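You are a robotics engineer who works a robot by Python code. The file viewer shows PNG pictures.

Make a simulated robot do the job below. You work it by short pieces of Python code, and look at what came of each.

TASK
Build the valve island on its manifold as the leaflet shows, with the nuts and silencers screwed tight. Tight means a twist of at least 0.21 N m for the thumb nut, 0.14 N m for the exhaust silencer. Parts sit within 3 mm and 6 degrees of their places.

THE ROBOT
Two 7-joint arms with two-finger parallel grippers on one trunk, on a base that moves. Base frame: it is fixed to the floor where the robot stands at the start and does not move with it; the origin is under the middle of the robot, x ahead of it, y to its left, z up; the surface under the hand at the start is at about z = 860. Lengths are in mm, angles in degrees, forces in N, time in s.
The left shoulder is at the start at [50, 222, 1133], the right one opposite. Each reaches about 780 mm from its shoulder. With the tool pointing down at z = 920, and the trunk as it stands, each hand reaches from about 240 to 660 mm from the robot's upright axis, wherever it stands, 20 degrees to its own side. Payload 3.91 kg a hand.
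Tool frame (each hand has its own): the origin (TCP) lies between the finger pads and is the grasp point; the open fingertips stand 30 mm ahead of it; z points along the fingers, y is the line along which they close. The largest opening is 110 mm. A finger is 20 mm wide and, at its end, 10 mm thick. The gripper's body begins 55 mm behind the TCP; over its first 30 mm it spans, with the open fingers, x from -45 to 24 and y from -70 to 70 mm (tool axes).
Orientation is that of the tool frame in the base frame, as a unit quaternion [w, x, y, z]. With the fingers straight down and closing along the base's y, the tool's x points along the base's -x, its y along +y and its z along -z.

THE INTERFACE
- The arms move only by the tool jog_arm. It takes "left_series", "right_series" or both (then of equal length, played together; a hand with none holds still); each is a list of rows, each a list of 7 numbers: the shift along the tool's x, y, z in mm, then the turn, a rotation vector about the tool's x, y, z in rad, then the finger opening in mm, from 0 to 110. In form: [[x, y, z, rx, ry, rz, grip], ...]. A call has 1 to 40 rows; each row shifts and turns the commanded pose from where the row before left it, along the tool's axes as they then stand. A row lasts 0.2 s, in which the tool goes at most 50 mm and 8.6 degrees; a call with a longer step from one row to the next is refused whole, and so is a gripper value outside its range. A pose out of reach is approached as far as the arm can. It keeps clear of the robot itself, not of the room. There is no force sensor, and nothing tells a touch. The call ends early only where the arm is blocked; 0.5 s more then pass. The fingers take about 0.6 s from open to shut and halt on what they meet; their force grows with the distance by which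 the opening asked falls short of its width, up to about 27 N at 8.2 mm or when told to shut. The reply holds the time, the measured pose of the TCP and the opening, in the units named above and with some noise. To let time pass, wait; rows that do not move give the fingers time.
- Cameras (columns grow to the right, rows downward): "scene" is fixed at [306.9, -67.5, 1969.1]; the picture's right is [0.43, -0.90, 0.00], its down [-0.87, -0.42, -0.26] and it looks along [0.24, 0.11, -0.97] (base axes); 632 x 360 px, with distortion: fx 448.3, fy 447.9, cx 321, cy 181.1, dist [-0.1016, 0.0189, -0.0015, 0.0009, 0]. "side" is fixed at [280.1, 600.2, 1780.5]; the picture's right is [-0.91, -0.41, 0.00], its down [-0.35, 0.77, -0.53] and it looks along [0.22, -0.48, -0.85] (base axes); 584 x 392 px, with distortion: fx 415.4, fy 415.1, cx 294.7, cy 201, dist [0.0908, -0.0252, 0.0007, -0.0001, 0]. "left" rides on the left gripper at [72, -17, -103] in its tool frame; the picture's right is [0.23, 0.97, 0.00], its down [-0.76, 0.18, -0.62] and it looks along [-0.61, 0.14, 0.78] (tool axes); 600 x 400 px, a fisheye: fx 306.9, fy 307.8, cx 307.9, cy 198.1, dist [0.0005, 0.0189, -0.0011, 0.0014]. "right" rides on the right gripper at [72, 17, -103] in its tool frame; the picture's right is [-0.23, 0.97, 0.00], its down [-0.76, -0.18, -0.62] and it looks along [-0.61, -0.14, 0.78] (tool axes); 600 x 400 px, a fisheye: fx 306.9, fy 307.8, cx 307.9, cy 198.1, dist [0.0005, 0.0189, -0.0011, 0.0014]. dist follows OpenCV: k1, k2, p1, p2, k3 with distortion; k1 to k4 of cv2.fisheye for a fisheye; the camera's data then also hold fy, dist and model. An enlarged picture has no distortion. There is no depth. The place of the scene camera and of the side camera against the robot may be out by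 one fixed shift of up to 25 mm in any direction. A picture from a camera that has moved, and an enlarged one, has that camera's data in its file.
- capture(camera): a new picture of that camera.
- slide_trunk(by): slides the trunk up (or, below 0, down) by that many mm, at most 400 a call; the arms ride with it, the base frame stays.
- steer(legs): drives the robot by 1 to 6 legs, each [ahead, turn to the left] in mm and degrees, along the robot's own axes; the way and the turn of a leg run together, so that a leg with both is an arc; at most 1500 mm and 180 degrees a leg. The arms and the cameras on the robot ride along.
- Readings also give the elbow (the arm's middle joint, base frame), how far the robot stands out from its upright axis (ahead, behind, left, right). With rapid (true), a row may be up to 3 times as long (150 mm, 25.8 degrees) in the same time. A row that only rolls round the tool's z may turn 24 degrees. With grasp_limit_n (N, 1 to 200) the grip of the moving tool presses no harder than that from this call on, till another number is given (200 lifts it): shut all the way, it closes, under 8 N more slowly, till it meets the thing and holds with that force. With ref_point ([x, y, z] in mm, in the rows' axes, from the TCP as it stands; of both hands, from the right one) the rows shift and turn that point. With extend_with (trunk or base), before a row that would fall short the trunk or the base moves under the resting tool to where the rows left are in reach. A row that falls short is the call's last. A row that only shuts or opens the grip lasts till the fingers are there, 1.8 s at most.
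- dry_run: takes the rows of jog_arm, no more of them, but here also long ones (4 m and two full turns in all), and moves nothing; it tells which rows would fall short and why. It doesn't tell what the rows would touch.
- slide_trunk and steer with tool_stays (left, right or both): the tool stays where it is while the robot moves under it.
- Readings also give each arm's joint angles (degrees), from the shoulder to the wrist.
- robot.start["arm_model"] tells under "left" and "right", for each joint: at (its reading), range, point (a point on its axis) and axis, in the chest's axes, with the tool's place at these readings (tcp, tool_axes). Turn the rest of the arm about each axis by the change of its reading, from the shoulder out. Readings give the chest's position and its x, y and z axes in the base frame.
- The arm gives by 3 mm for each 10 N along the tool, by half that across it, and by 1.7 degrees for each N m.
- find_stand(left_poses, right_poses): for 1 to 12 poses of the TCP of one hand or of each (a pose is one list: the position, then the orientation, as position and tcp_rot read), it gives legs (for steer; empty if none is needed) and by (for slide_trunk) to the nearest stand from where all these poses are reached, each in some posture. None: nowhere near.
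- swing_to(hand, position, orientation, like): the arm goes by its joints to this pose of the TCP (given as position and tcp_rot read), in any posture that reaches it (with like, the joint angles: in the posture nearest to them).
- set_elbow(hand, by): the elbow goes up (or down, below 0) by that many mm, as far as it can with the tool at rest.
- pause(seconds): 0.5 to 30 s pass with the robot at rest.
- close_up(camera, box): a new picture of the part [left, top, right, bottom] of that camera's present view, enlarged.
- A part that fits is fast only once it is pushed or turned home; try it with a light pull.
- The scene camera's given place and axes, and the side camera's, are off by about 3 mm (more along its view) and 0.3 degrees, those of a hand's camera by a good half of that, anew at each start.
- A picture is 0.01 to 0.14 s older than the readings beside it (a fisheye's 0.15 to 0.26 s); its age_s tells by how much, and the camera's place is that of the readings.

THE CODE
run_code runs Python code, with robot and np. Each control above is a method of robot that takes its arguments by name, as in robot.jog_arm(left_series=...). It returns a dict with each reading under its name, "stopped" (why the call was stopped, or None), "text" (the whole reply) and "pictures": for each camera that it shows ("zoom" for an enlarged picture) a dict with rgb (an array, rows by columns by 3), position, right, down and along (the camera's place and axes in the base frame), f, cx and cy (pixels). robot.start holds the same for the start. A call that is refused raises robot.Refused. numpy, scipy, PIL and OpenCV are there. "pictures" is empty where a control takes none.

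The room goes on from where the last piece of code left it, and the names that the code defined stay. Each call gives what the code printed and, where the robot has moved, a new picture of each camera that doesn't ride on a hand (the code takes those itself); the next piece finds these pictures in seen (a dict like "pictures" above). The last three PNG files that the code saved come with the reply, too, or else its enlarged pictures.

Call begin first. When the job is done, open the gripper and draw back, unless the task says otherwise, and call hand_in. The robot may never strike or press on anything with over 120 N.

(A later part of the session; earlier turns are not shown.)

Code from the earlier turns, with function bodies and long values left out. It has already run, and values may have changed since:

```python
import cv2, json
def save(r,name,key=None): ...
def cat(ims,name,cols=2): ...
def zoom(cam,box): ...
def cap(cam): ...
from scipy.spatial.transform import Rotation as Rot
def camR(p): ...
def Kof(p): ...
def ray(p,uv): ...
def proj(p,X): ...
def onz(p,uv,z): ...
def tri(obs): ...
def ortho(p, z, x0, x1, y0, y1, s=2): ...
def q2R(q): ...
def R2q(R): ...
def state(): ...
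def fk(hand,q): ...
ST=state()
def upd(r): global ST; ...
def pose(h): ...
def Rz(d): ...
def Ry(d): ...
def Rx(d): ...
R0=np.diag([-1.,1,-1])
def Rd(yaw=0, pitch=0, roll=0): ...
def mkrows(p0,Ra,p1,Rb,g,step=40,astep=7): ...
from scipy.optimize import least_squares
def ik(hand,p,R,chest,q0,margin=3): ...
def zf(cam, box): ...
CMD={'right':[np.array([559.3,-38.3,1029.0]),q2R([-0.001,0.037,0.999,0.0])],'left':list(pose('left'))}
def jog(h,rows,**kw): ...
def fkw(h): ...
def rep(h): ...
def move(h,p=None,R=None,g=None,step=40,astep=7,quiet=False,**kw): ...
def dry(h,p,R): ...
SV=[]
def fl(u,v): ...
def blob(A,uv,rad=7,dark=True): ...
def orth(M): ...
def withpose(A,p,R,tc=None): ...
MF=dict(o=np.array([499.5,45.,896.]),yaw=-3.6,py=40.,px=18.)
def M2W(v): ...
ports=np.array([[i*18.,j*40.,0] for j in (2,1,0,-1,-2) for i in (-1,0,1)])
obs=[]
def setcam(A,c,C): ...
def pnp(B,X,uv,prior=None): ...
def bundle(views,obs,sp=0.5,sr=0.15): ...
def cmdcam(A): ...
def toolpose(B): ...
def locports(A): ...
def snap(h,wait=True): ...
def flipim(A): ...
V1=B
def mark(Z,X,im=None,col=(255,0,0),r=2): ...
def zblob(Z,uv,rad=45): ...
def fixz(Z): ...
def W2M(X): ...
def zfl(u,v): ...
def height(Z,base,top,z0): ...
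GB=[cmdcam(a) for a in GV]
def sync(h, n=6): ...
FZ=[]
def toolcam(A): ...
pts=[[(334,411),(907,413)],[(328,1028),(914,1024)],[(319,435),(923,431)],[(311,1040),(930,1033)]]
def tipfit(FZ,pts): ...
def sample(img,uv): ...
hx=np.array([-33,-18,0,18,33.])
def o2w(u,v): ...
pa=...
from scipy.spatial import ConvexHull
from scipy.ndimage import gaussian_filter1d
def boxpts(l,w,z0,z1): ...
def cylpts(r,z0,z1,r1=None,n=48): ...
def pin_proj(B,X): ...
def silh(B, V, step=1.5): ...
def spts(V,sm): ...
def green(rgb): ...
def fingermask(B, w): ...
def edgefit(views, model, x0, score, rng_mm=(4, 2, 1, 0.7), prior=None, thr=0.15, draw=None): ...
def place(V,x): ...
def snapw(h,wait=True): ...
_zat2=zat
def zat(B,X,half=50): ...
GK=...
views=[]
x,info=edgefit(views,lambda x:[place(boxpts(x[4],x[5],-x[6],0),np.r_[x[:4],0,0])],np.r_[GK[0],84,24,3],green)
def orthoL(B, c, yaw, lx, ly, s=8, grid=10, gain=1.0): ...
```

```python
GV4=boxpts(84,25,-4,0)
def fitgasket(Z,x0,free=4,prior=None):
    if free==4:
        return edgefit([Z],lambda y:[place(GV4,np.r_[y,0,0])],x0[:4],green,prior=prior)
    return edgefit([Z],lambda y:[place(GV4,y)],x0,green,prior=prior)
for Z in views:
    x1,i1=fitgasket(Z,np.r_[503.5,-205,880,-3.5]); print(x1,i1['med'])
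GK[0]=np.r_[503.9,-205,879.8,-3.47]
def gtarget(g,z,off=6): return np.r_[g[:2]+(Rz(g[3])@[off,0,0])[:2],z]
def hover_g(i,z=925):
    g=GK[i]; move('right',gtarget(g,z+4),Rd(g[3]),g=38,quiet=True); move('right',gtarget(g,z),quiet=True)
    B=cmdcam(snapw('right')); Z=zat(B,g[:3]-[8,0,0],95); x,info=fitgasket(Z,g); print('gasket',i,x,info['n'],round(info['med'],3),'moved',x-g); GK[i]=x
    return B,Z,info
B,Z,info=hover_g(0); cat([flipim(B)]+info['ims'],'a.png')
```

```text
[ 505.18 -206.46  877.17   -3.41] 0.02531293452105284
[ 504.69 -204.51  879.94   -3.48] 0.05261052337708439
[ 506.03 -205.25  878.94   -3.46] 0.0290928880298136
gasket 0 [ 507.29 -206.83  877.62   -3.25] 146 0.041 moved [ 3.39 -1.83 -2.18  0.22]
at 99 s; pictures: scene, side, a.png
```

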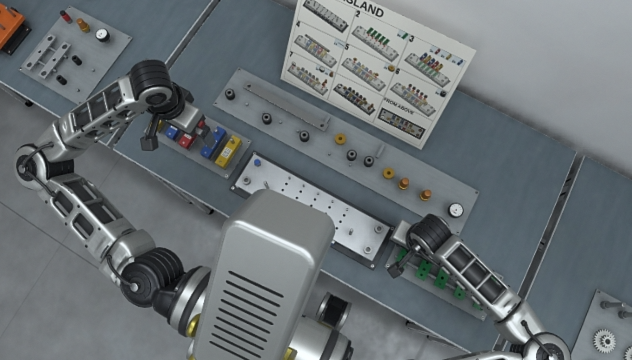

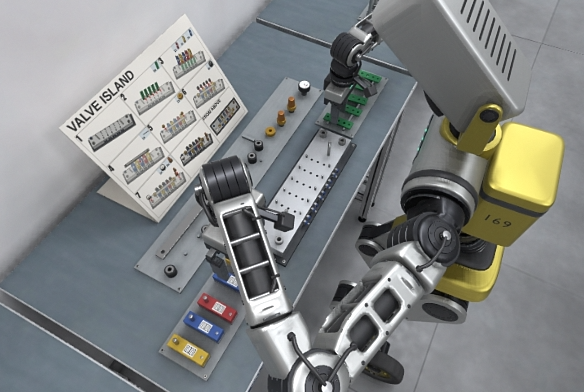

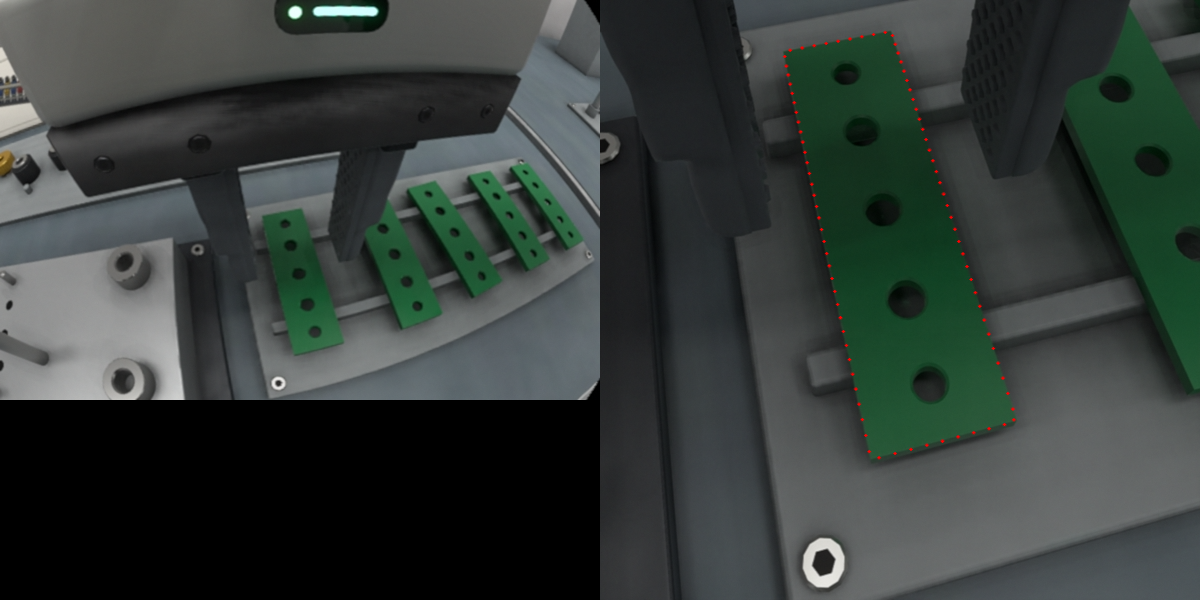

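```python
def gch(rgb):
    f=cv2.GaussianBlur(rgb.astype(np.float32),(0,0),0.6); return (f[...,1]-0.5*(f[...,0]+f[...,2]))/50
def dark(rgb):
    f=cv2.GaussianBlur(rgb.astype(np.float32),(0,0),0.6); return -f[...,1]/60
def bright(rgb): return -dark(rgb)
def circ(c,r,n=24):
    a=np.arange(n)*2*np.pi/n; return np.c_[r*np.cos(a),r*np.sin(a),np.zeros(n)]+c
def edgefit(views,model,x0,score,rng_mm=(4,2,1,0.6),prior=None,thr=0.15,step=1.5,keep=None):
    x=np.array(x0,float); x0=x.copy(); nb=len(model(x)); sc=score if isinstance(score,list) else [score]*nb
    Ss=[{f:f(B['rgb']) for f in set(sc)} for B in views]; Ms=[fingermask(B,B['w']).astype(np.float32) if 'w' in B else None for B in views]
    for rg in rng_mm:
        data=[]
        for B,Sd,Mk in zip(views,Ss,Ms):
            for bi,V in enumerate(model(x)):
                Sc=Sd[sc[bi]]
                sm=silh(B,V,step); P,T=spts(V,sm); uv=proj(B,P); tt=proj(B,P+T/np.linalg.norm(T,axis=1,keepdims=True)*.1)-uv
                tt/=np.linalg.norm(tt,axis=1,keepdims=True)+1e-12; nn=np.c_[tt[:,1],-tt[:,0]]
                ppm=B['f']/np.linalg.norm(V.mean(0)-B['position']); R_=max(rg*ppm,2.5); ds=np.arange(-R_-2,R_+2.01,0.5)
                G=uv[:,None,:]+ds[None,:,None]*nn[:,None,:]; prof=sample(Sc,G)
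                ok=~np.isnan(prof).any(1)
                if keep is not None: ok&=keep(bi,P,x,B)
                if Mk is not None: ok&=np.nan_to_num(sample(Mk,G)).max(1)<0.01
                prof=np.nan_to_num(prof); g=-gaussian_filter1d(prof,2,axis=1,order=1,mode='nearest')
                k=g.argmax(1); ok&=(k>2)&(k<len(ds)-3); k=np.clip(k,3,len(ds)-4); ii=np.arange(len(k))
                ok&=(prof[ii,np.clip(k-5,0,None)]-prof[ii,np.clip(k+5,None,len(ds)-1)])>thr
                a,b,c=g[ii,k-1],g[ii,k],g[ii,k+1]; d=ds[k]+0.5*0.5*(a-c)/np.minimum(a-2*b+c,-1e-9)
                if ok.sum(): data.append((B,bi,sm[ok],(uv+d[:,None]*nn)[ok],nn[ok],ppm))
        def f(x):
            Vs=model(x); r=[(((proj(B,spts(Vs[bi],sm)[0])-e)*nn).sum(1))/ppm/0.15 for B,bi,sm,e,nn,ppm in data]
            if prior is not None: r.append((x-x0)/np.array(prior))
            return np.concatenate(r)
        n=sum(len(d[2]) for d in data); fs=max(1,rg)
        def loss(z):
            rho=np.array([np.log1p(z),1/(1+z),-1/(1+z)**2]); rho[0,n:]=z[n:]; rho[1,n:]=1; rho[2,n:]=0; return rho
        s=least_squares(f,x,loss=loss,f_scale=fs); x=s.x
    info=dict(n=n,med=float(np.median(np.abs(s.fun[:n]))*0.15),sd=np.sqrt(np.diag(np.linalg.pinv(s.jac.T@s.jac))))
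    ims=[]
    for B in views:
        im=B['rgb'].copy()
        for V in model(x): im=mark(B,spts(V,silh(B,V,2.5))[0][::(1 if len(V)<12 else 2)],im,(255,0,0),1)
        ims.append(im[::-1,::-1])
    info['ims']=ims
    return x,info
GPARTS=[GV4]+[circ([h,0,-0.5],2.85 if abs(h)>30 else 3.4) for h in hx]; GSC=[gch]+[dark]*5
def fitgasket(Z,x0,free=4,prior=None,rng=(4,2,1,0.6)):
    if free==4: return edgefit([Z],lambda y:[place(V,np.r_[y,0,0]) for V in GPARTS],x0[:4],GSC,rng,prior=prior)
    return edgefit([Z],lambda y:[place(V,y) for V in GPARTS],x0,GSC,rng,prior=prior)
ims=[]
for Zz in views+[Z]:
    x1,i1=fitgasket(Zz,np.r_[504.5,-205,880,-3.5]); print(x1,i1['n'],i1['med']); ims+=i1['ims']
    x1,i1=fitgasket(Zz,np.r_[x1,0,0],6); print('   ',x1,i1['med'],i1['sd'])
cat(ims,'a.png')
```

```text
[ 504.38 -206.21  878.24   -3.46] 266 0.10695954475567325
    [ 504.49 -206.23  877.53   -3.25   -1.21   -2.91] 0.05139560811331962 [0.08 0.06 0.2  0.05 0.17 0.75]
[ 504.62 -204.51  880.09   -3.48] 268 0.04002557343569506
    [ 504.61 -204.5   880.13   -3.48    0.05   -0.13] 0.03759913667057856 [0.05 0.01 0.15 0.03 0.15 0.54]
[ 505.91 -205.22  879.21   -3.48] 267 0.03323064921743764
    [ 505.94 -205.21  879.14   -3.48   -0.06   -0.35] 0.02738407983708405 [0.1  0.03 0.18 0.03 0.12 0.37]
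[ 506.75 -206.68  878.41   -3.21] 267 0.04691947865390791
    [ 506.77 -206.67  878.23   -3.18   -0.33   -0.71] 0.042400999330054236 [0.07 0.04 0.16 0.04 0.14 0.5 ]
at 99 s; pictures: a.png
```

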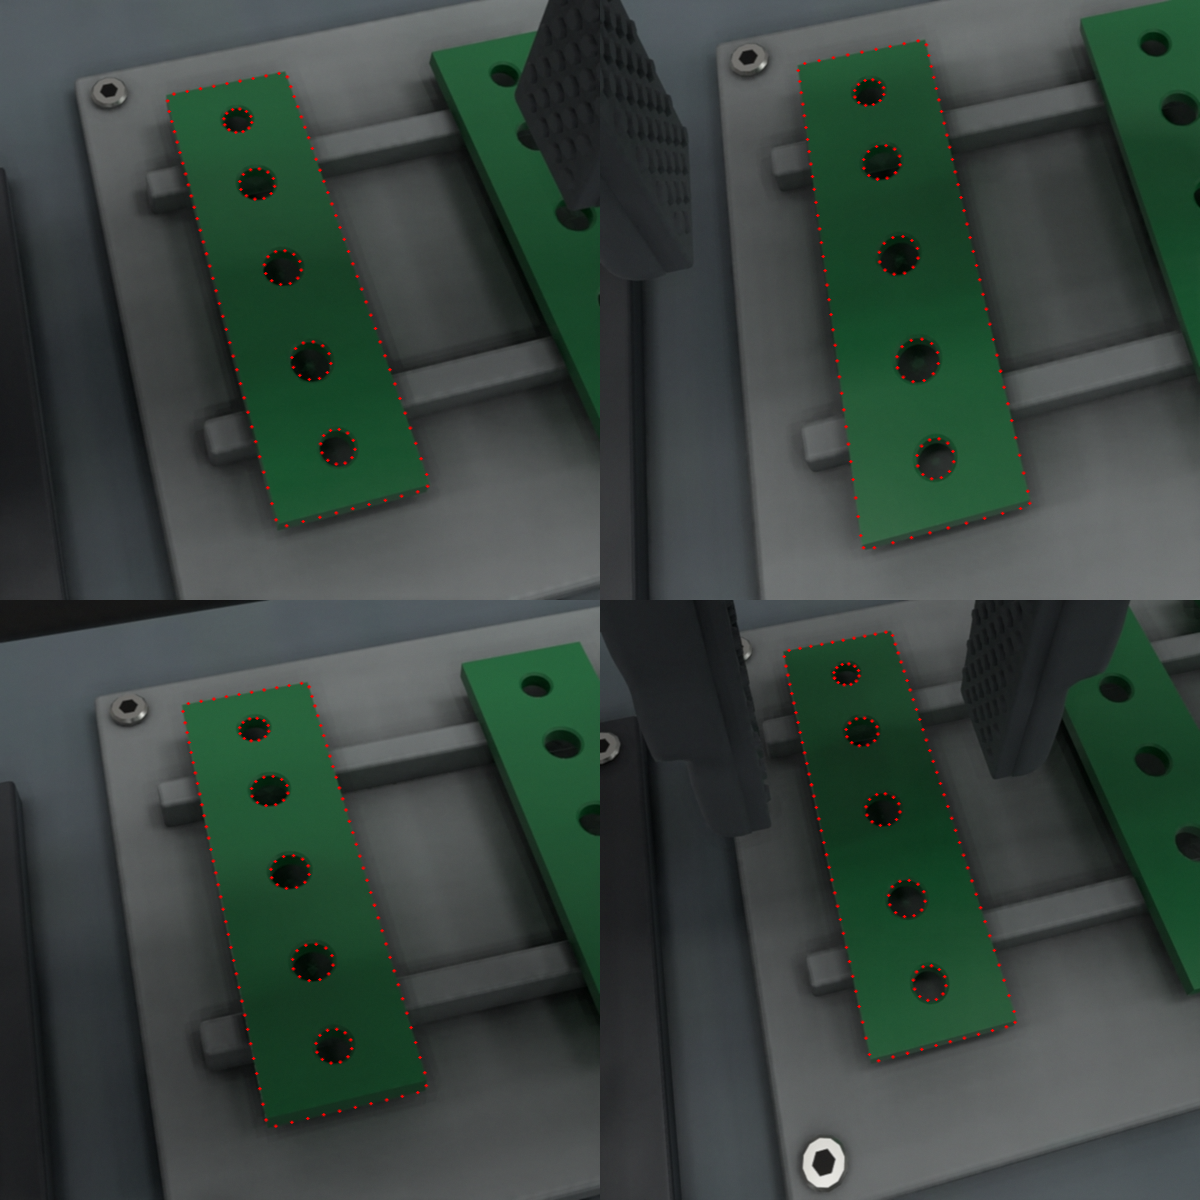

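```python
GK[0]=np.r_[506.75,-206.68,878.6,-3.21]
def x2T(x): return np.array(x[:3]),Rz(x[3])@Ry(x[4] if len(x)>4 else 0)@Rx(x[5] if len(x)>4 else 0)
def T2x(p,R): return np.r_[p,Rot.from_matrix(R).as_euler('ZYX',degrees=True)]
def handview(A):
    # view in the 'upright hand frame': origin TCP, axes = base axes when the hand is at Rd(0)
    return withpose(A,np.zeros(3),R0)
def held_g(x0=(-6,0,-25,0,0,0),rng=(4,2,1,0.6),A=None):
    A=A or snapw('right'); H=handview(A); Z=zat(H,np.array(x0[:3])-[10,0,0],105); x,info=fitgasket(Z,np.array(x0,float),6,prior=[9,9,9,9,9,1.5],rng=rng)
    print('in hand',x,info['n'],round(info['med'],3)); return x,info,A
rep('right')
g=GK[0]; move('right',gtarget(g,g[2]+28),Rd(g[3]),step=15); move('right',gtarget(g,g[2]+25),step=15)
x,info,A=held_g(); cat([flipim(A)]+info['ims'],'a.png')
```

```text
r cmd [ 509.89 -205.36  925.  ] ypr -3.5 -0.0 0.0 d [-1.99  0.86  0.2 ] fk [-1.31 -1.08 -0.21] dr [ 0.23 -0.01 -0.31] g 38.1 q [  90   58  -94  127  -92   87 -108] cz 1133.3
r cmd [ 512.74 -207.02  906.6 ] ypr -3.2 -0.0 0.0 d [-1.44  0.02 -1.4 ] fk [-0.6  -0.71 -2.4 ] dr [ 0.23  0.11 -0.23] g 38.1 q [  89   58  -97  126  -95   84 -109] cz 1130.8
r cmd [ 512.74 -207.02  903.6 ] ypr -3.2 -0.0 0.0 d [-2.04  0.62 -1.3 ] fk [-0.19 -0.62 -1.36] dr [ 0.23  0.11 -0.23] g 38.1 q [  89   58  -97  126  -95   84 -109] cz 1130.9
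in hand [ -7.1    0.44 -24.83  -0.25  -0.15  -0.74] 262 0.052
at 101 s; pictures: scene, side, a.png
```

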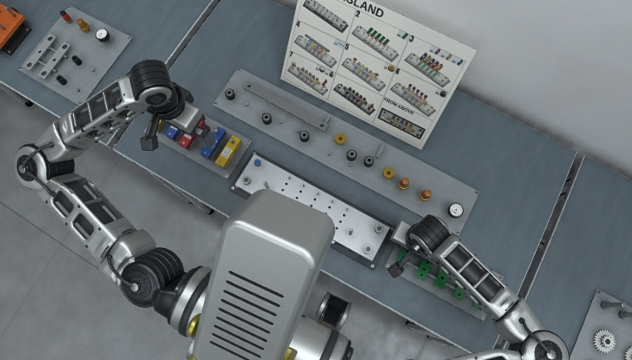

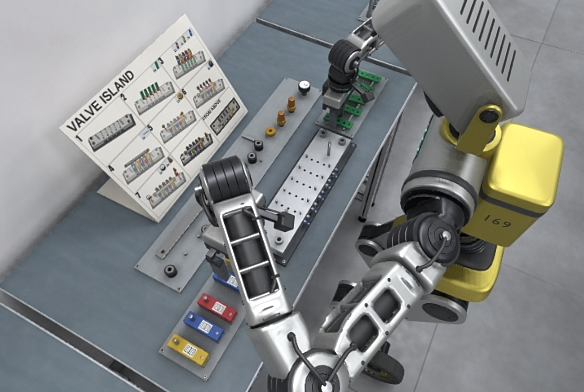

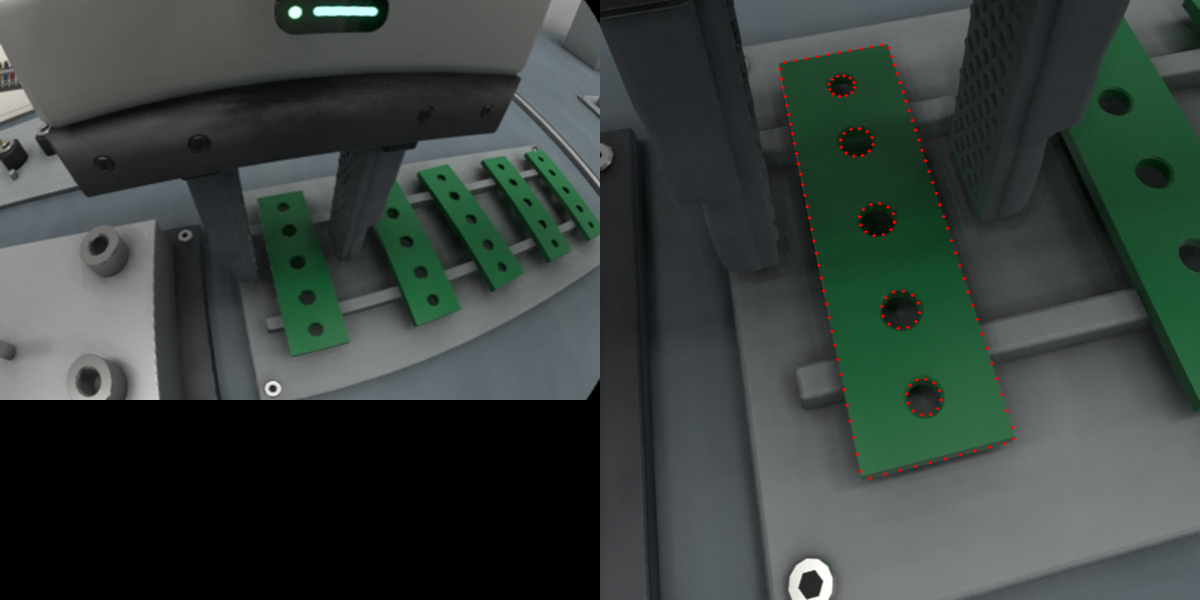

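```python
def grip(h,g,lim=None,quiet=False):
    kw={} if lim is None else dict(grasp_limit_n=lim)
    jog(h,[[0,0,0,0,0,0,float(g)]],**kw)
    if not quiet: print('grip',ST[h+'_grip_width'])
grip('right',0,15)
move('right',CMD['right'][0]+[0,0,15],step=10); x,info,A=held_g()
move('right',np.r_[CMD['right'][0][:2],1005])
slots=[80,40,0,-40,-80]
move('right',M2W([7,slots[0],108]),Rd(MF['yaw']))
move('right',M2W([7,slots[0],55]),step=25)
HG,info,A=held_g(x); B,n,rms=locports(A); p,R=toolpose(B); print(n,rms,p-CMD['right'][0])
cat([flipim(A)]+info['ims'],'a.png')
```

```text
grip 24.2
r cmd [ 512.74 -207.02  918.6 ] ypr -3.2 -0.0 0.0 d [-0.74  0.52 -0.7 ] fk [ 0.57  0.16 -1.98] dr [ 0.23  0.11 -0.23] g 24.2 q [  90   58  -96  126  -93   85 -109] cz 1130.9
in hand [ -7.02   0.26 -24.87  -0.13  -0.24  -0.3 ] 175 0.064
r cmd [ 512.74 -207.02 1005.  ] ypr -3.2 -0.0 0.0 d [-0.24  1.32 -2.1 ] fk [ 0.9   0.35 -2.21] dr [ 0.23  0.11 -0.23] g 24.2 q [  99   58  -87  124  -80   96 -109] cz 1130.9
r cmd [ 512.48  126.72 1005.08] ypr -3.6 -0.0 0.0 d [-0.18  0.48 -0.08] fk [ 1.3   0.31 -0.62] dr [ 0.11 -0.23 -0.41] g 24.2 q [100  -8 -88  83 -81  91 -85] cz 1134.9
r cmd [512.48 126.72 952.08] ypr -3.6 -0.0 0.0 d [ 1.82  0.28 -1.28] fk [ 1.11  0.89 -0.57] dr [ 0.23 -0.12 -0.41] g 24.2 q [ 95  -8 -93  84 -85  86 -84] cz 1134.9
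in hand [ -6.99   0.29 -24.94  -0.14  -0.3   -0.84] 142 0.042
11 0.034365572279710994 [ 0.24  0.97 -0.1 ]
at 108 s; pictures: scene, side, a.png
```

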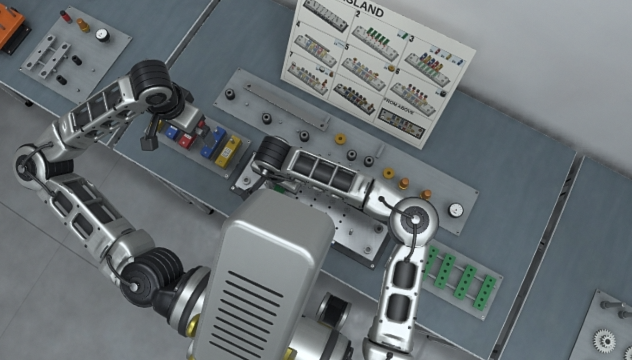

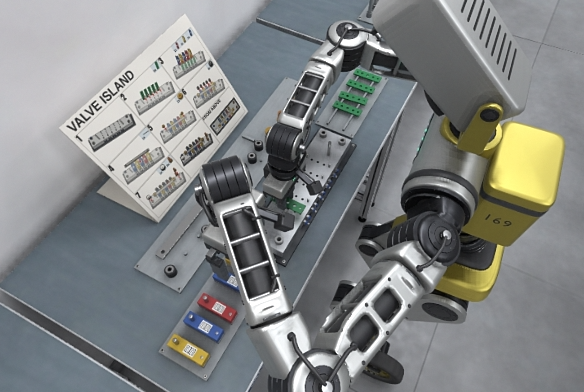

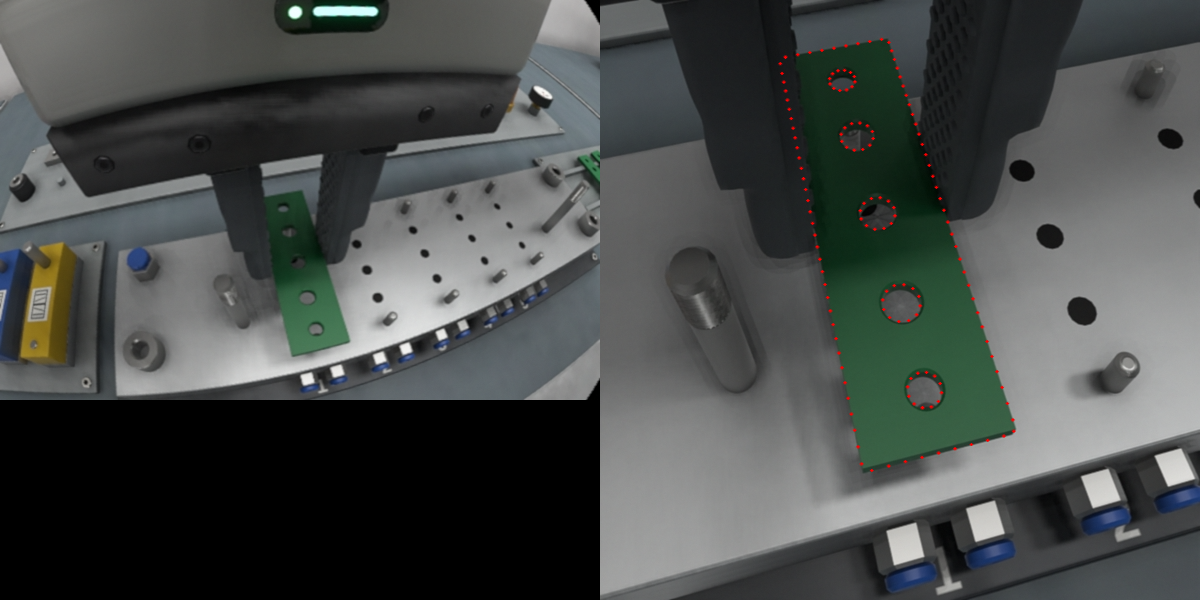

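```python
SVB=[]
for n,Av in enumerate(SV):
    o_=[(k,b) for m,k,b in obs if m==n]
    Bv,s=pnp(cmdcam(Av),M2W(ports[[k for k,b in o_]]),np.array([b for k,b in o_])); SVB.append(Bv)
SVB+=[V1,B]
def bch(rgb):
    f=rgb.astype(np.float32); return f[...,2]-0.5*(f[...,0]+f[...,1])
def bluecen(Bv):
    s=bch(Bv['rgb']); m=(s>32).astype(np.uint8); n,lab,st,cen=cv2.connectedComponentsWithStats(m); out=[]
    for i in range(1,n):
        if 8<st[i,4]<700:
            mk=cv2.dilate((lab==i).astype(np.uint8),np.ones((3,3)))>0; pk=np.percentile(s[lab==i],80); w=np.clip(s/pk-0.3,0,0.4)*mk; yy,xx=np.nonzero(w)
            if xx.min()>0 and yy.min()>0 and xx.max()<599 and yy.max()<399: out.append([(xx*w[yy,xx]).sum()/w.sum(),(yy*w[yy,xx]).sum()/w.sum()])
    return np.array(out).reshape(-1,2)
print(W2M(tri([(SVB[0],fl(284,362)),(SVB[1],fl(389,314)),(SVB[2],fl(192,366)),(SVB[3],fl(346,378))])[0]))
print(W2M(tri([(SVB[1],fl(62,256)),(SVB[3],fl(44,311)),(B,fl(140,259))])[0]))
for Bv in (SVB[1],B): print(W2M(onz(Bv,bluecen(Bv),MF['o'][2]-12)))
```

```text
[-54.31 -72.73  -9.49]
[ 26.94 166.06  15.44]
[[-54.67  87.84 -12.  ]
 [-54.56  71.68 -12.  ]
 [-54.58  47.63 -12.  ]
 [-54.54  31.62 -12.  ]
 [-54.53   7.7  -12.  ]
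 [-54.5   -8.48 -12.  ]
 [-54.38 -32.05 -12.  ]
 [-54.55 -48.3  -12.  ]
 [-54.39 -72.39 -12.  ]
 [-54.41 -88.44 -12.  ]
 [ 47.09 191.58 -12.  ]]
[[-54.62  87.81 -12.  ]
 [-54.66  71.74 -12.  ]
 [-54.6   47.85 -12.  ]
 [-54.65  31.65 -12.  ]
 [-54.62   7.63 -12.  ]
 [-54.65  -8.67 -12.  ]
 [-54.6  -33.16 -12.  ]
 [-54.63 -48.79 -12.  ]
 [-54.58 -73.2  -12.  ]
 [-54.61 -88.88 -12.  ]
 [ 44.81 180.71 -12.  ]]
at 108 s; pictures: none, as the robot has not moved
```

```python
BL0=np.array([[-54.6,s+d,-12] for s in slots for d in (8,-8)]+[[27,166,15.4]])
cens=[bluecen(Bv) for Bv in SVB]; BL=[]
for X in BL0:
    o_=[]
    for Bv,c in zip(SVB,cens):
        u=proj(Bv,M2W(X))[0]; d=np.linalg.norm(c-u,axis=1)
        if d.min()<4: o_.append((Bv,c[d.argmin()]))
    P,res=tri(o_); BL.append(W2M(P)); print(BL[-1],len(o_),res.max())
BL=np.array(BL); BL[:10,0]=np.median(BL[:10,0]); BL[:10,2]=np.median(BL[:10,2]); BL[:10,1]=BL0[:10,1]+np.median(BL[:10,1]-BL0[:10,1]); print(BL[[0,1,10]])
COVER=[]   # stations whose ports are covered
def locM(A,held=None,useports=True,verbose=False,tol=5):
    B=cmdcam(A); mask=fingermask(B,A['w']) if 'w' in A else np.zeros((400,600),np.uint8)
    if held is not None:
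        for V in held:
            cv2.fillConvexPoly(mask,cv2.convexHull(np.round(proj(handview(A),V)).astype(np.int32)),1)
    mask=cv2.dilate(mask,np.ones((13,13),np.uint8)); c=bluecen(A); Bc=B
    for it in range(2):
        X=[];U=[];W=[]
        if useports:
            for P in ports:
                if P[1] in COVER: continue
                u=proj(Bc,M2W(P))[0]
                if not(0<=u[0]<599 and 0<=u[1]<399) or mask[int(u[1]),int(u[0])]: continue
                b=blob(A,u,8)
                if b is not None and np.linalg.norm(b-u)<(tol if it==0 else 1.5): X.append(M2W(P));U.append(b);W.append(1/0.12)
        np_=len(X)
        for P in BL:
            u=proj(Bc,M2W(P))[0]
            if not len(c) or not(0<=u[0]<599 and 0<=u[1]<399) or mask[int(u[1]),int(u[0])]: continue
            d=np.linalg.norm(c-u,axis=1)
            if d.min()<(tol+2 if it==0 else 2): X.append(M2W(P));U.append(c[d.argmin()]);W.append(1/0.35)
        X=np.array(X);U=np.array(U);W=np.array(W); p0,Rr=toolpose(B)
        def mk(x): return withpose(A,p0+x[:3],Rot.from_rotvec(np.radians(x[3:])).as_matrix()@Rr)
        def f(x): return np.r_[((proj(mk(x),X)-U)*W[:,None]).ravel(),x[:3]/2,x[3:]/0.2]
        s=least_squares(f,np.zeros(6),loss='soft_l1'); Bc=mk(s.x)
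    if verbose: print('locM ports',np_,'blue',len(X)-np_,'off',s.x,'res',np.median(np.abs(s.fun[:-6])).round(2))
    return Bc
for Av in SV[:4]+[A]:
    locM(Av,verbose=True); locM(Av,useports=False,verbose=True)
def partM(B,Hx):
    p,R=toolpose(B); ph,Rh=x2T(Hx); Rw=R@R0.T
    return T2x(W2M(p+Rw@ph),Rz(-MF['yaw'])@Rw@Rh)
def heldV(Hx,parts): return [place(V,Hx) for V in parts]
def servo(h,Hx,tgt,parts,A=None,level=False):
    A=A or snapw(h); B=locM(A,heldV(Hx,parts),verbose=True); x=partM(B,Hx); print('part in manifold frame',x)
    p,R=CMD[h]; dy=tgt[3]-x[3]; c=p+R@R0.T@Hx[:3]
    R2=Rz(dy)@R; c2=c+Rz(MF['yaw'])@(np.array(tgt[:3])-x[:3])
    move(h,c2-R2@R0.T@Hx[:3],R2,step=10,quiet=True)
    return x
servo('right',HG,[0,80,4+12+5,0],[GV4],A)
A=snapw('right'); B=locM(A,heldV(HG,[GV4]),verbose=True); print(partM(B,HG))
Z=zat(B,M2W([-10,80,12]),100); im=mark(Z,M2W([[33,80,12],[-33,80,12],[33,40,12],[-33,40,12],[0,40,0],[-13.5,114.7,53]])); cat([flipim(A),im[::-1,::-1]],'a.png')
```

```text
[-54.69  87.83 -11.81] 7 0.12
[-54.68  71.6  -11.52] 7 0.32
[-54.6   47.78 -11.96] 7 0.16
[-54.65  31.65 -11.69] 7 0.24
[-54.63   7.75 -11.76] 7 0.19
[-54.64  -8.45 -11.52] 7 0.22
[-54.69 -32.17 -11.31] 9 0.36
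[-54.64 -48.27 -11.69] 9 0.23
[-54.61 -72.05 -11.29] 9 0.37
[-54.54 -88.31 -11.82] 9 0.27
[ 27.75 167.78  14.87] 5 0.14
[[-54.64  87.74 -11.69]
 [-54.64  71.74 -11.69]
 [ 27.75 167.78  14.87]]
locM ports 13 blue 10 off [ 0.15  1.65 -0.05 -0.3  -0.21  0.3 ] res 0.31
locM ports 0 blue 10 off [ 0.54  1.48 -0.58 -0.17 -0.    0.3 ] res 0.26
locM ports 13 blue 11 off [ 0.4  -0.35 -0.23 -0.17 -0.11  0.32] res 0.35
locM ports 0 blue 11 off [ 0.53 -0.4  -0.23 -0.12  0.    0.28] res 0.12
locM ports 12 blue 10 off [-1.42 -0.19  0.54 -0.19 -0.21  0.32] res 0.18
locM ports 0 blue 10 off [-1.01 -0.1  -0.82 -0.03  0.01  0.27] res 0.26
locM ports 15 blue 5 off [ 0.91  0.38  0.95 -0.11 -0.11  0.37] res 0.31
locM ports 0 blue 5 off [ 1.07 -0.17  0.51  0.04 -0.06  0.38] res 0.33
locM ports 11 blue 11 off [ 0.17  0.93 -0.11  0.22 -0.21 -0.29] res 0.25
locM ports 0 blue 11 off [ 0.3   0.69 -0.19  0.4  -0.06 -0.27] res 0.17
locM ports 11 blue 11 off [ 0.17  0.93 -0.11  0.22 -0.21 -0.29] res 0.25
part in manifold frame [ 0.21 81.37 29.93 -0.43 -0.49 -0.61]
locM ports 11 blue 11 off [ 0.83  0.8  -0.35  0.2  -0.2  -0.25] res 0.32
[ 0.66 79.89 20.75  0.04 -0.48 -0.63]
at 109 s; pictures: scene, side, a.png
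```

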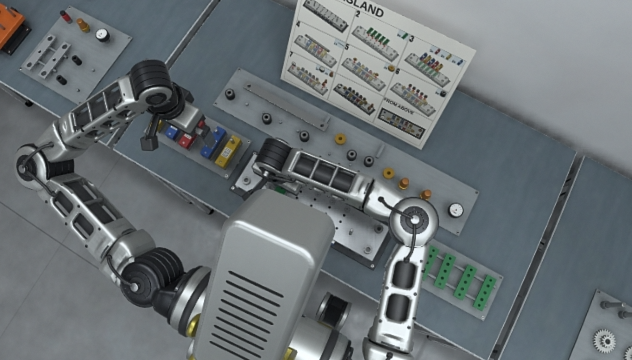

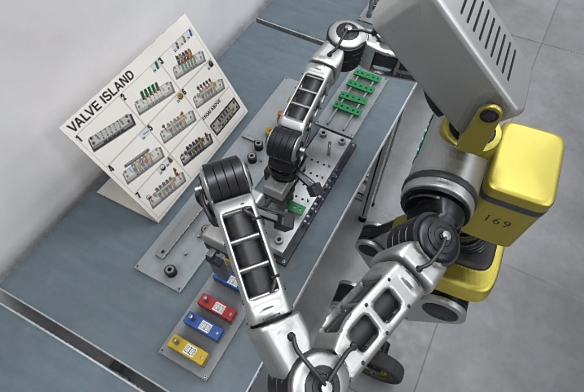

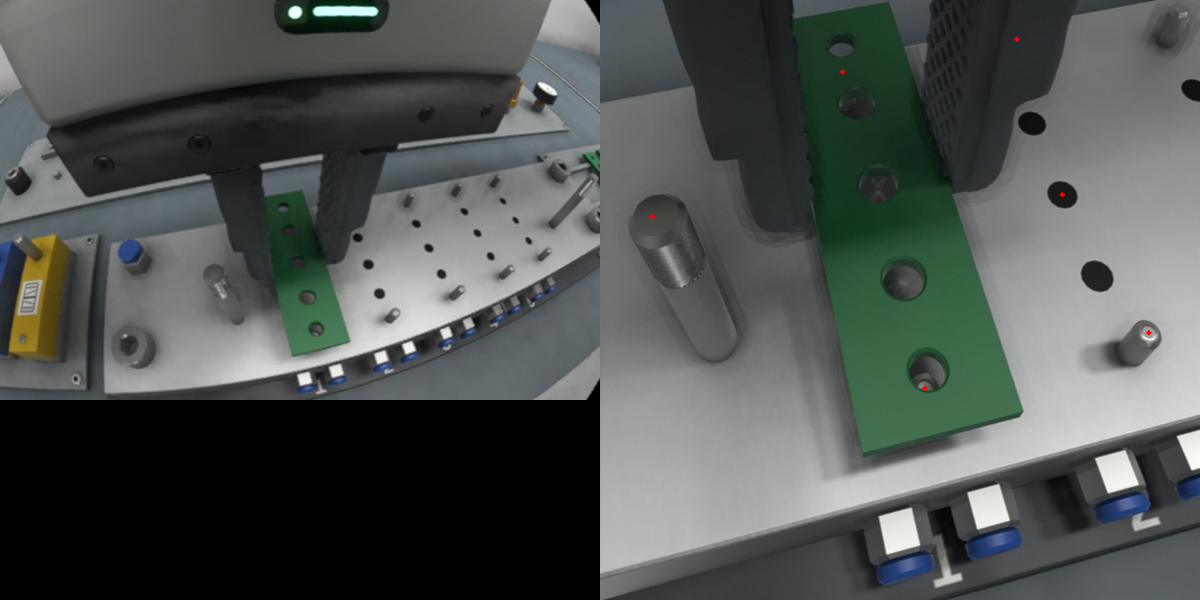

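```python
servo('right',HG,[0,80,17,0],[GV4],A)
servo('right',HG,[0,80,10,0],[GV4])
x,info,A=held_g(HG); B=locM(A,heldV(HG,[GV4]),verbose=True); print(partM(B,x)); rep('right')
cat([flipim(A)]+info['ims'],'a.png')
```

```text
locM ports 11 blue 11 off [ 0.83  0.8  -0.35  0.2  -0.2  -0.25] res 0.32
part in manifold frame [ 0.66 79.89 20.75  0.04 -0.48 -0.63]
locM ports 11 blue 11 off [ 0.37  0.27  0.19  0.2  -0.16 -0.19] res 0.3
part in manifold frame [-0.45 79.44 17.55  0.06 -0.45 -0.63]
in hand [ -6.84   0.29 -25.    -0.19   0.13  -1.45] 186 0.061
locM ports 11 blue 11 off [ 0.4   0.51  0.3   0.2  -0.18 -0.12] res 0.35
[ 0.17 80.22 10.05  0.02 -0.04 -1.24]
r cmd [512.02 126.08 931.85] ypr -3.3 -0.0 0.0 d [ 1.88 -0.58 -0.35] fk [0.46 0.15 0.66] dr [ 0.23 -0.12 -0.05] g 24.2 q [ 94  -8 -96  85 -86  84 -85] cz 1133.4
at 112 s; pictures: scene, side, a.png
```

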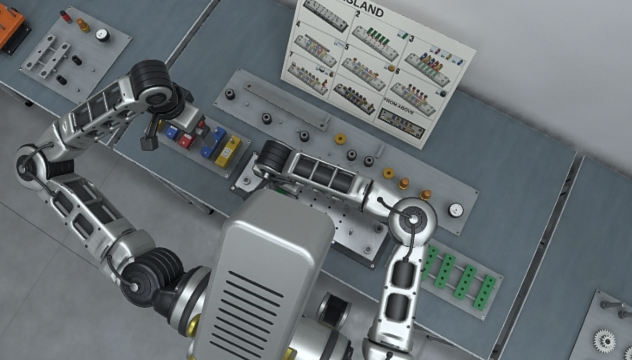

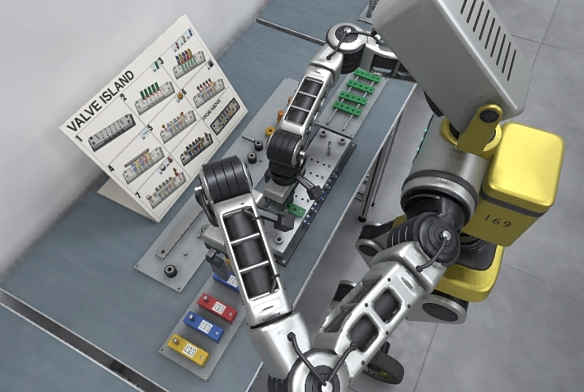

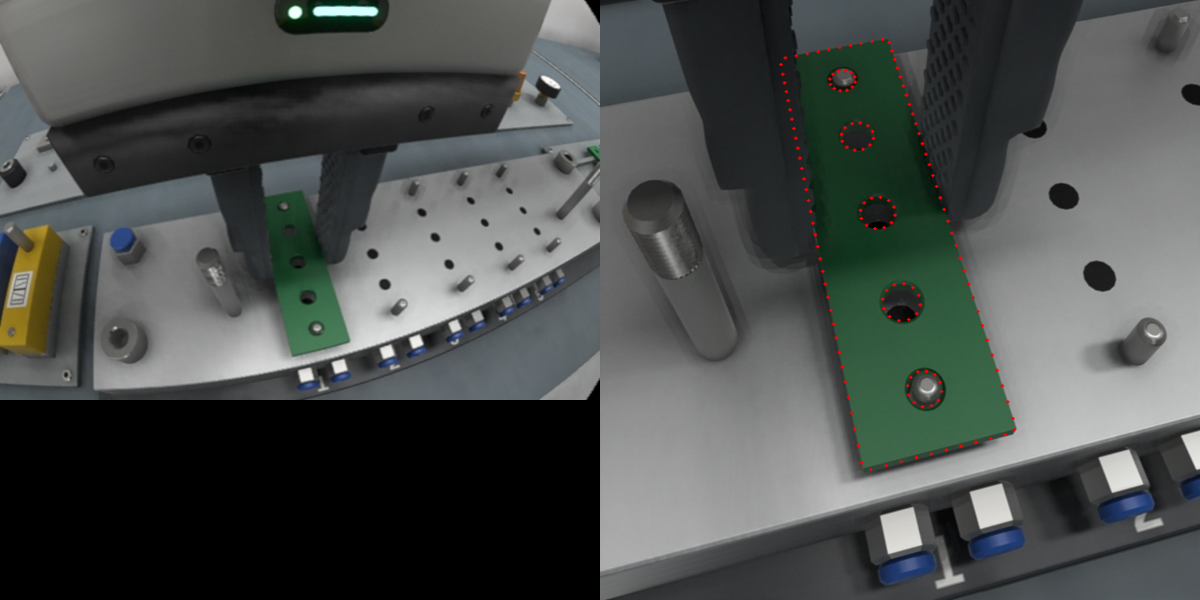

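```python
move('right',CMD['right'][0]+[0,0,-5.6],step=3)
grip('right',31)
move('right',CMD['right'][0]+[0,0,25],step=10)
COVER.append(80)
def check_g(s):
    A=snapw('right'); B=locM(A,verbose=True); Z=zat(B,M2W([-8,s,4]),90); x,info=fitgasket(Z,np.r_[M2W([0,s,4]),MF['yaw'],0,0],6,prior=[9,9,9,9,9,1.5])
    print('placed',W2M(x[:3]),x[3:]-[MF['yaw'],0,0],info['n'],round(info['med'],3)); return A,info
A,info=check_g(80); cat([flipim(A)]+info['ims'],'a.png')
```

```text
r cmd [512.02 126.08 926.25] ypr -3.3 -0.0 0.0 d [1.48 0.22 0.05] fk [0.09 0.56 0.47] dr [ 0.11 -0.12 -0.28] g 24.2 q [ 94  -8 -97  84 -86  83 -84] cz 1133.4
grip 31.1
r cmd [512.02 126.08 951.25] ypr -3.3 -0.0 0.0 d [0.18 0.52 0.45] fk [0.09 0.75 0.27] dr [-0.   -0.11 -0.28] g 31.1 q [ 96  -8 -94  84 -84  85 -85] cz 1133.4
locM ports 11 blue 11 off [ 0.27  0.78  0.02  0.06 -0.26 -0.19] res 0.34
placed [ 0.52 80.05  2.79] [-0.02 -0.25  0.25] 233 0.05
at 114 s; pictures: scene, side, a.png
```

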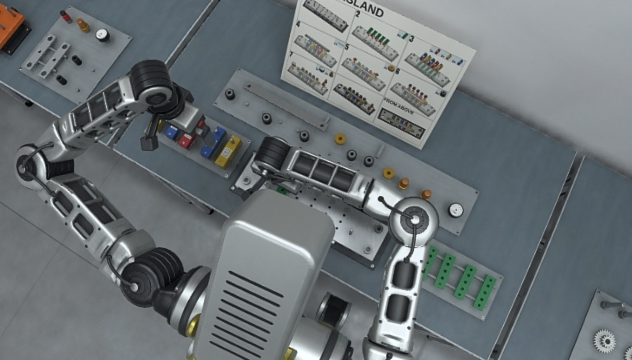

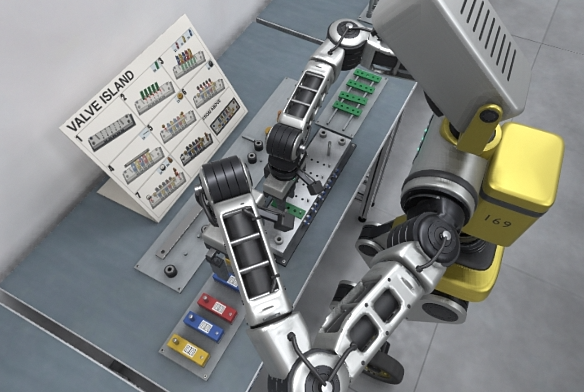

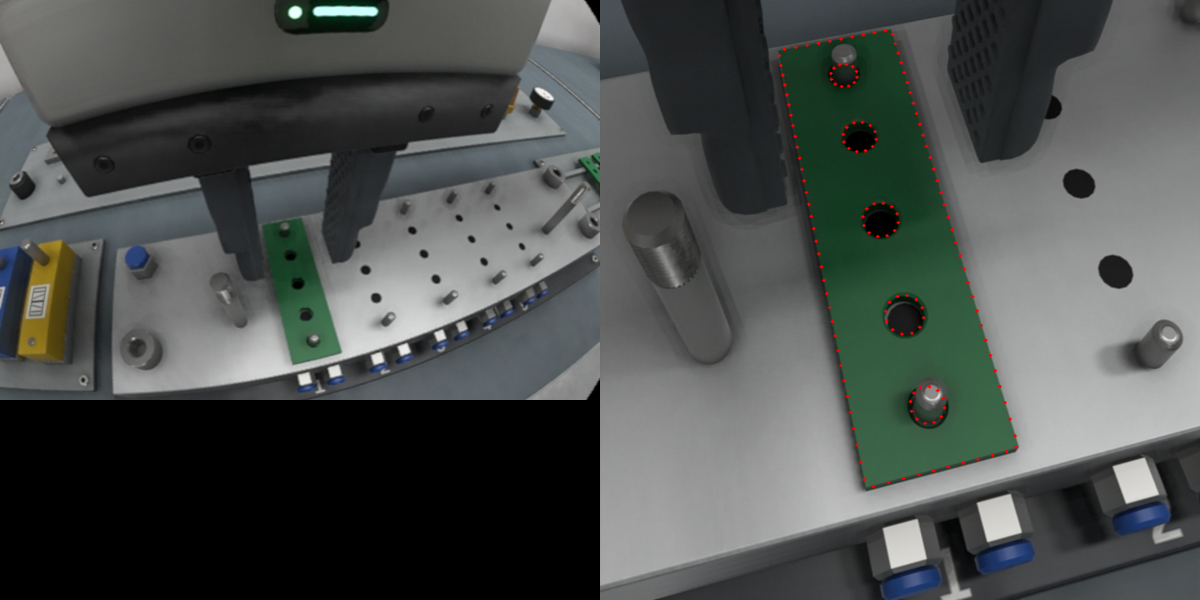

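```python
def up(h,z,step=40): move(h,np.r_[CMD[h][0][:2],z],step=step,quiet=True)
def pick_g(i):
    up('right',1005); g=GK[i]; move('right',gtarget(g,1005),Rd(g[3]),g=36,quiet=True)
    move('right',gtarget(g,929),quiet=True); move('right',gtarget(g,925),quiet=True)
    B=cmdcam(snapw('right')); Z=zat(B,g[:3]-[8,0,0],95); x,info=fitgasket(Z,g,rng=(6,4,2,1,.6)); print('gasket',i,x,info['n'],round(info['med'],3),'moved',x-g)
    assert info['n']>180 and info['med']<0.15 and abs(x[2]-879)<2.5
    GK[i]=g=x
    move('right',gtarget(g,g[2]+28),Rd(g[3]),step=15,quiet=True); move('right',gtarget(g,g[2]+25.2),step=15)
    x,info,A=held_g(); assert abs(x[1])<2 and -26.5<x[2]<-23.5
    grip('right',0,15); assert 23<ST['right_grip_width']<26
    up('right',CMD['right'][0][2]+15,10); up('right',1005)
    return x
def over_g(s,x):
    move('right',M2W([-x[0],s,108]),Rd(MF['yaw']),quiet=True)
    move('right',M2W([-x[0],s,55]),step=25,quiet=True)
    HG,info,A=held_g(x); assert info['n']>110 and abs(HG[4])<2
    servo('right',HG,[0,s,21,0],[GV4],A); servo('right',HG,[0,s,17,0],[GV4])
    servo('right',HG,[0,s,10,0],[GV4])
    x,info,A=held_g(HG); B=locM(A,heldV(HG,[GV4]),verbose=True); xm=partM(B,x); print(xm)
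    return x,xm,info,A
def down_g(s,x,xm):
    assert abs(xm[4])<1.5 and xm[2]<11.5 and abs(x[2]+25)<2
    move('right',CMD['right'][0]+[0,0,4.2-xm[2]],step=3); grip('right',31); up('right',CMD['right'][0][2]+25,10); COVER.append(s)
    return check_g(s)
x=pick_g(1); x,xm,info,A=over_g(40,x); cat([flipim(A)]+info['ims'],'a.png')
```

```text
gasket 1 [ 498.42 -263.89  878.98   -3.62] 264 0.042 moved [ 1.92 -1.89 -0.02 -0.12]
r cmd [ 504.4  -264.27  904.18] ypr -3.6 -0.0 0.0 d [-0.4   0.57 -0.58] fk [-0.35  1.96 -2.67] dr [-0.   -0.11  0.07] g 36.0 q [  88   70  -97  127  -96   84 -119] cz 1131.4
in hand [ -5.21   1.05 -24.59  -0.15   0.05  -0.25] 249 0.043
grip 24.3
in hand [ -4.55   0.16 -25.44  -0.12   0.37  -0.13] 131 0.027
locM ports 8 blue 10 off [-0.17  0.93 -0.11  0.08 -0.26 -0.29] res 0.41
part in manifold frame [ 0.55 41.14 29.43 -0.41  0.12 -0.03]
locM ports 8 blue 10 off [ 0.48  0.74 -0.24  0.07 -0.16 -0.21] res 0.27
part in manifold frame [ 0.62 39.83 20.87  0.08  0.22 -0.05]
locM ports 8 blue 10 off [-0.09  0.2  -0.51  0.07 -0.21 -0.09] res 0.27
part in manifold frame [-0.51 39.43 16.73  0.12  0.17 -0.04]
in hand [ -5.13   0.22 -25.09   0.    -0.19  -0.23] 186 0.098
locM ports 8 blue 10 off [ 0.62  0.42  0.24 -0.   -0.31 -0.11] res 0.31
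[ 0.15 40.29 11.09  0.11 -0.5  -0.22]
at 131 s; pictures: scene, side, a.png
```

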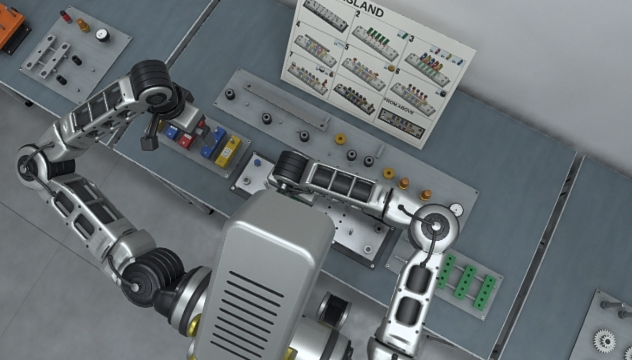

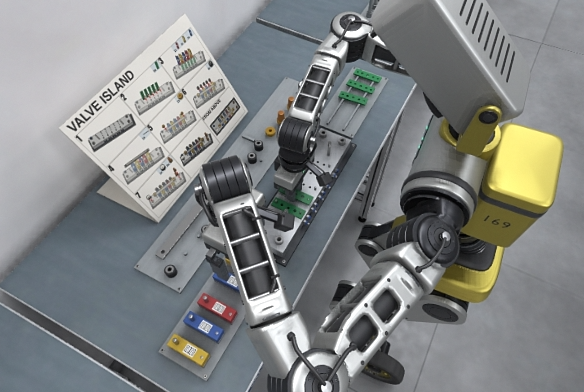

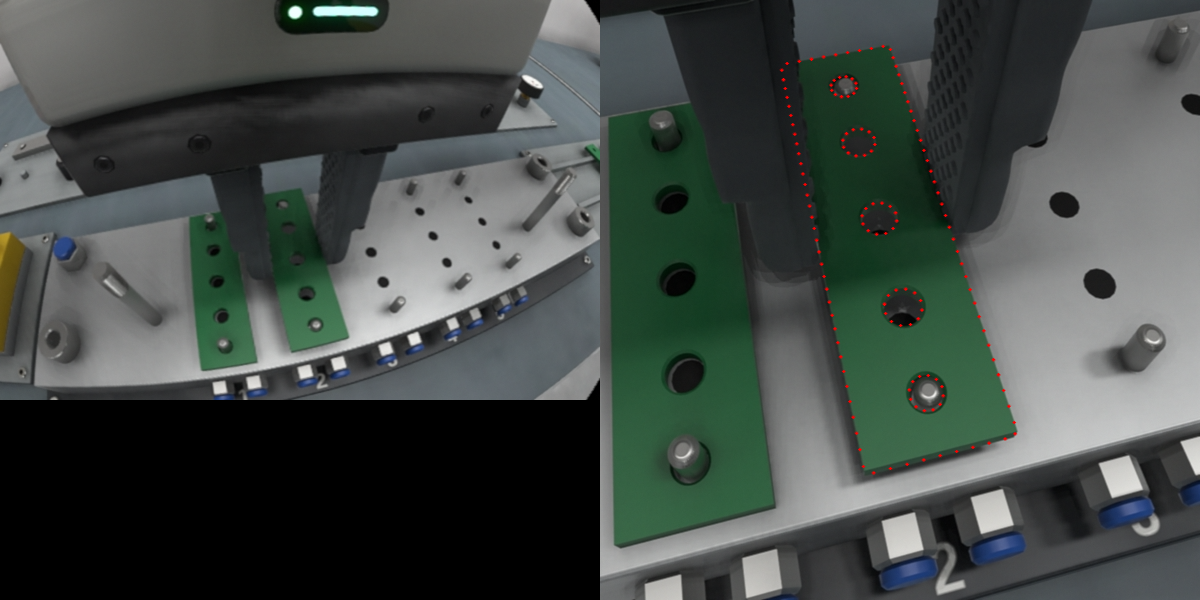

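```python
A,i0=down_g(40,x,xm)
GK[2]=GK[2]+[2,-1.8,0,0];GK[3]=GK[3]+[2,-1.8,0,0];GK[4]=GK[4]+[2,-1.8,0,0]
x=pick_g(2); x,xm,info,A=over_g(0,x); cat(i0['ims']+info['ims'],'a.png')
```

```text
r cmd [507.5   86.57 926.16] ypr -3.4 -0.0 0.0 d [ 0.8  -0.17  0.64] fk [ 2.29 -0.96  0.45] dr [-0.01 -0.34 -0.28] g 24.0 q [ 94   0 -96  94 -87  84 -82] cz 1129.8
grip 31.8
locM ports 8 blue 10 off [ 0.57  1.4   0.71  0.35 -0.13 -0.14] res 0.28
placed [ 0.52 40.04  2.76] [-0.03 -0.2   0.34] 240 0.046
gasket 2 [ 499.51 -306.5   879.98    0.83] 266 0.036 moved [0.01 2.3  0.98 0.03]
r cmd [ 505.51 -306.42  905.18] ypr 0.8 -0.0 0.0 d [-0.71 -0.18 -1.68] fk [-1.58 -0.01 -2.71] dr [ 0.34  0.12 -0.37] g 36.1 q [  83   76  -92  124  -96   84 -132] cz 1135.0
in hand [ -5.82  -1.62 -25.57   0.07  -0.42  -0.86] 264 0.045
grip 24.2
in hand [ -5.25   0.17 -25.75  -0.05   0.24  -0.55] 138 0.023
locM ports 5 blue 7 off [ 0.19 -0.19 -0.31  0.14 -0.15 -0.08] res 0.29
part in manifold frame [ 0.83  0.06 28.93 -0.13  0.11 -0.4 ]
locM ports 5 blue 7 off [ 0.33  0.24 -0.3   0.1  -0.18 -0.21] res 0.29
part in manifold frame [ 0.13  0.44 21.01 -0.13  0.07 -0.43]
locM ports 5 blue 8 off [ 0.41  0.66  0.67  0.11 -0.26 -0.32] res 0.32
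part in manifold frame [ 0.09  0.44 17.96 -0.11 -0.01 -0.42]
in hand [ -5.19   0.2  -25.92  -0.14   0.6   -1.72] 178 0.096
locM ports 5 blue 8 off [ 0.82  0.47  0.26  0.14 -0.33 -0.06] res 0.23
[ 0.51 -0.15  9.41  0.16  0.29 -1.56]
at 151 s; pictures: scene, side, a.png
```

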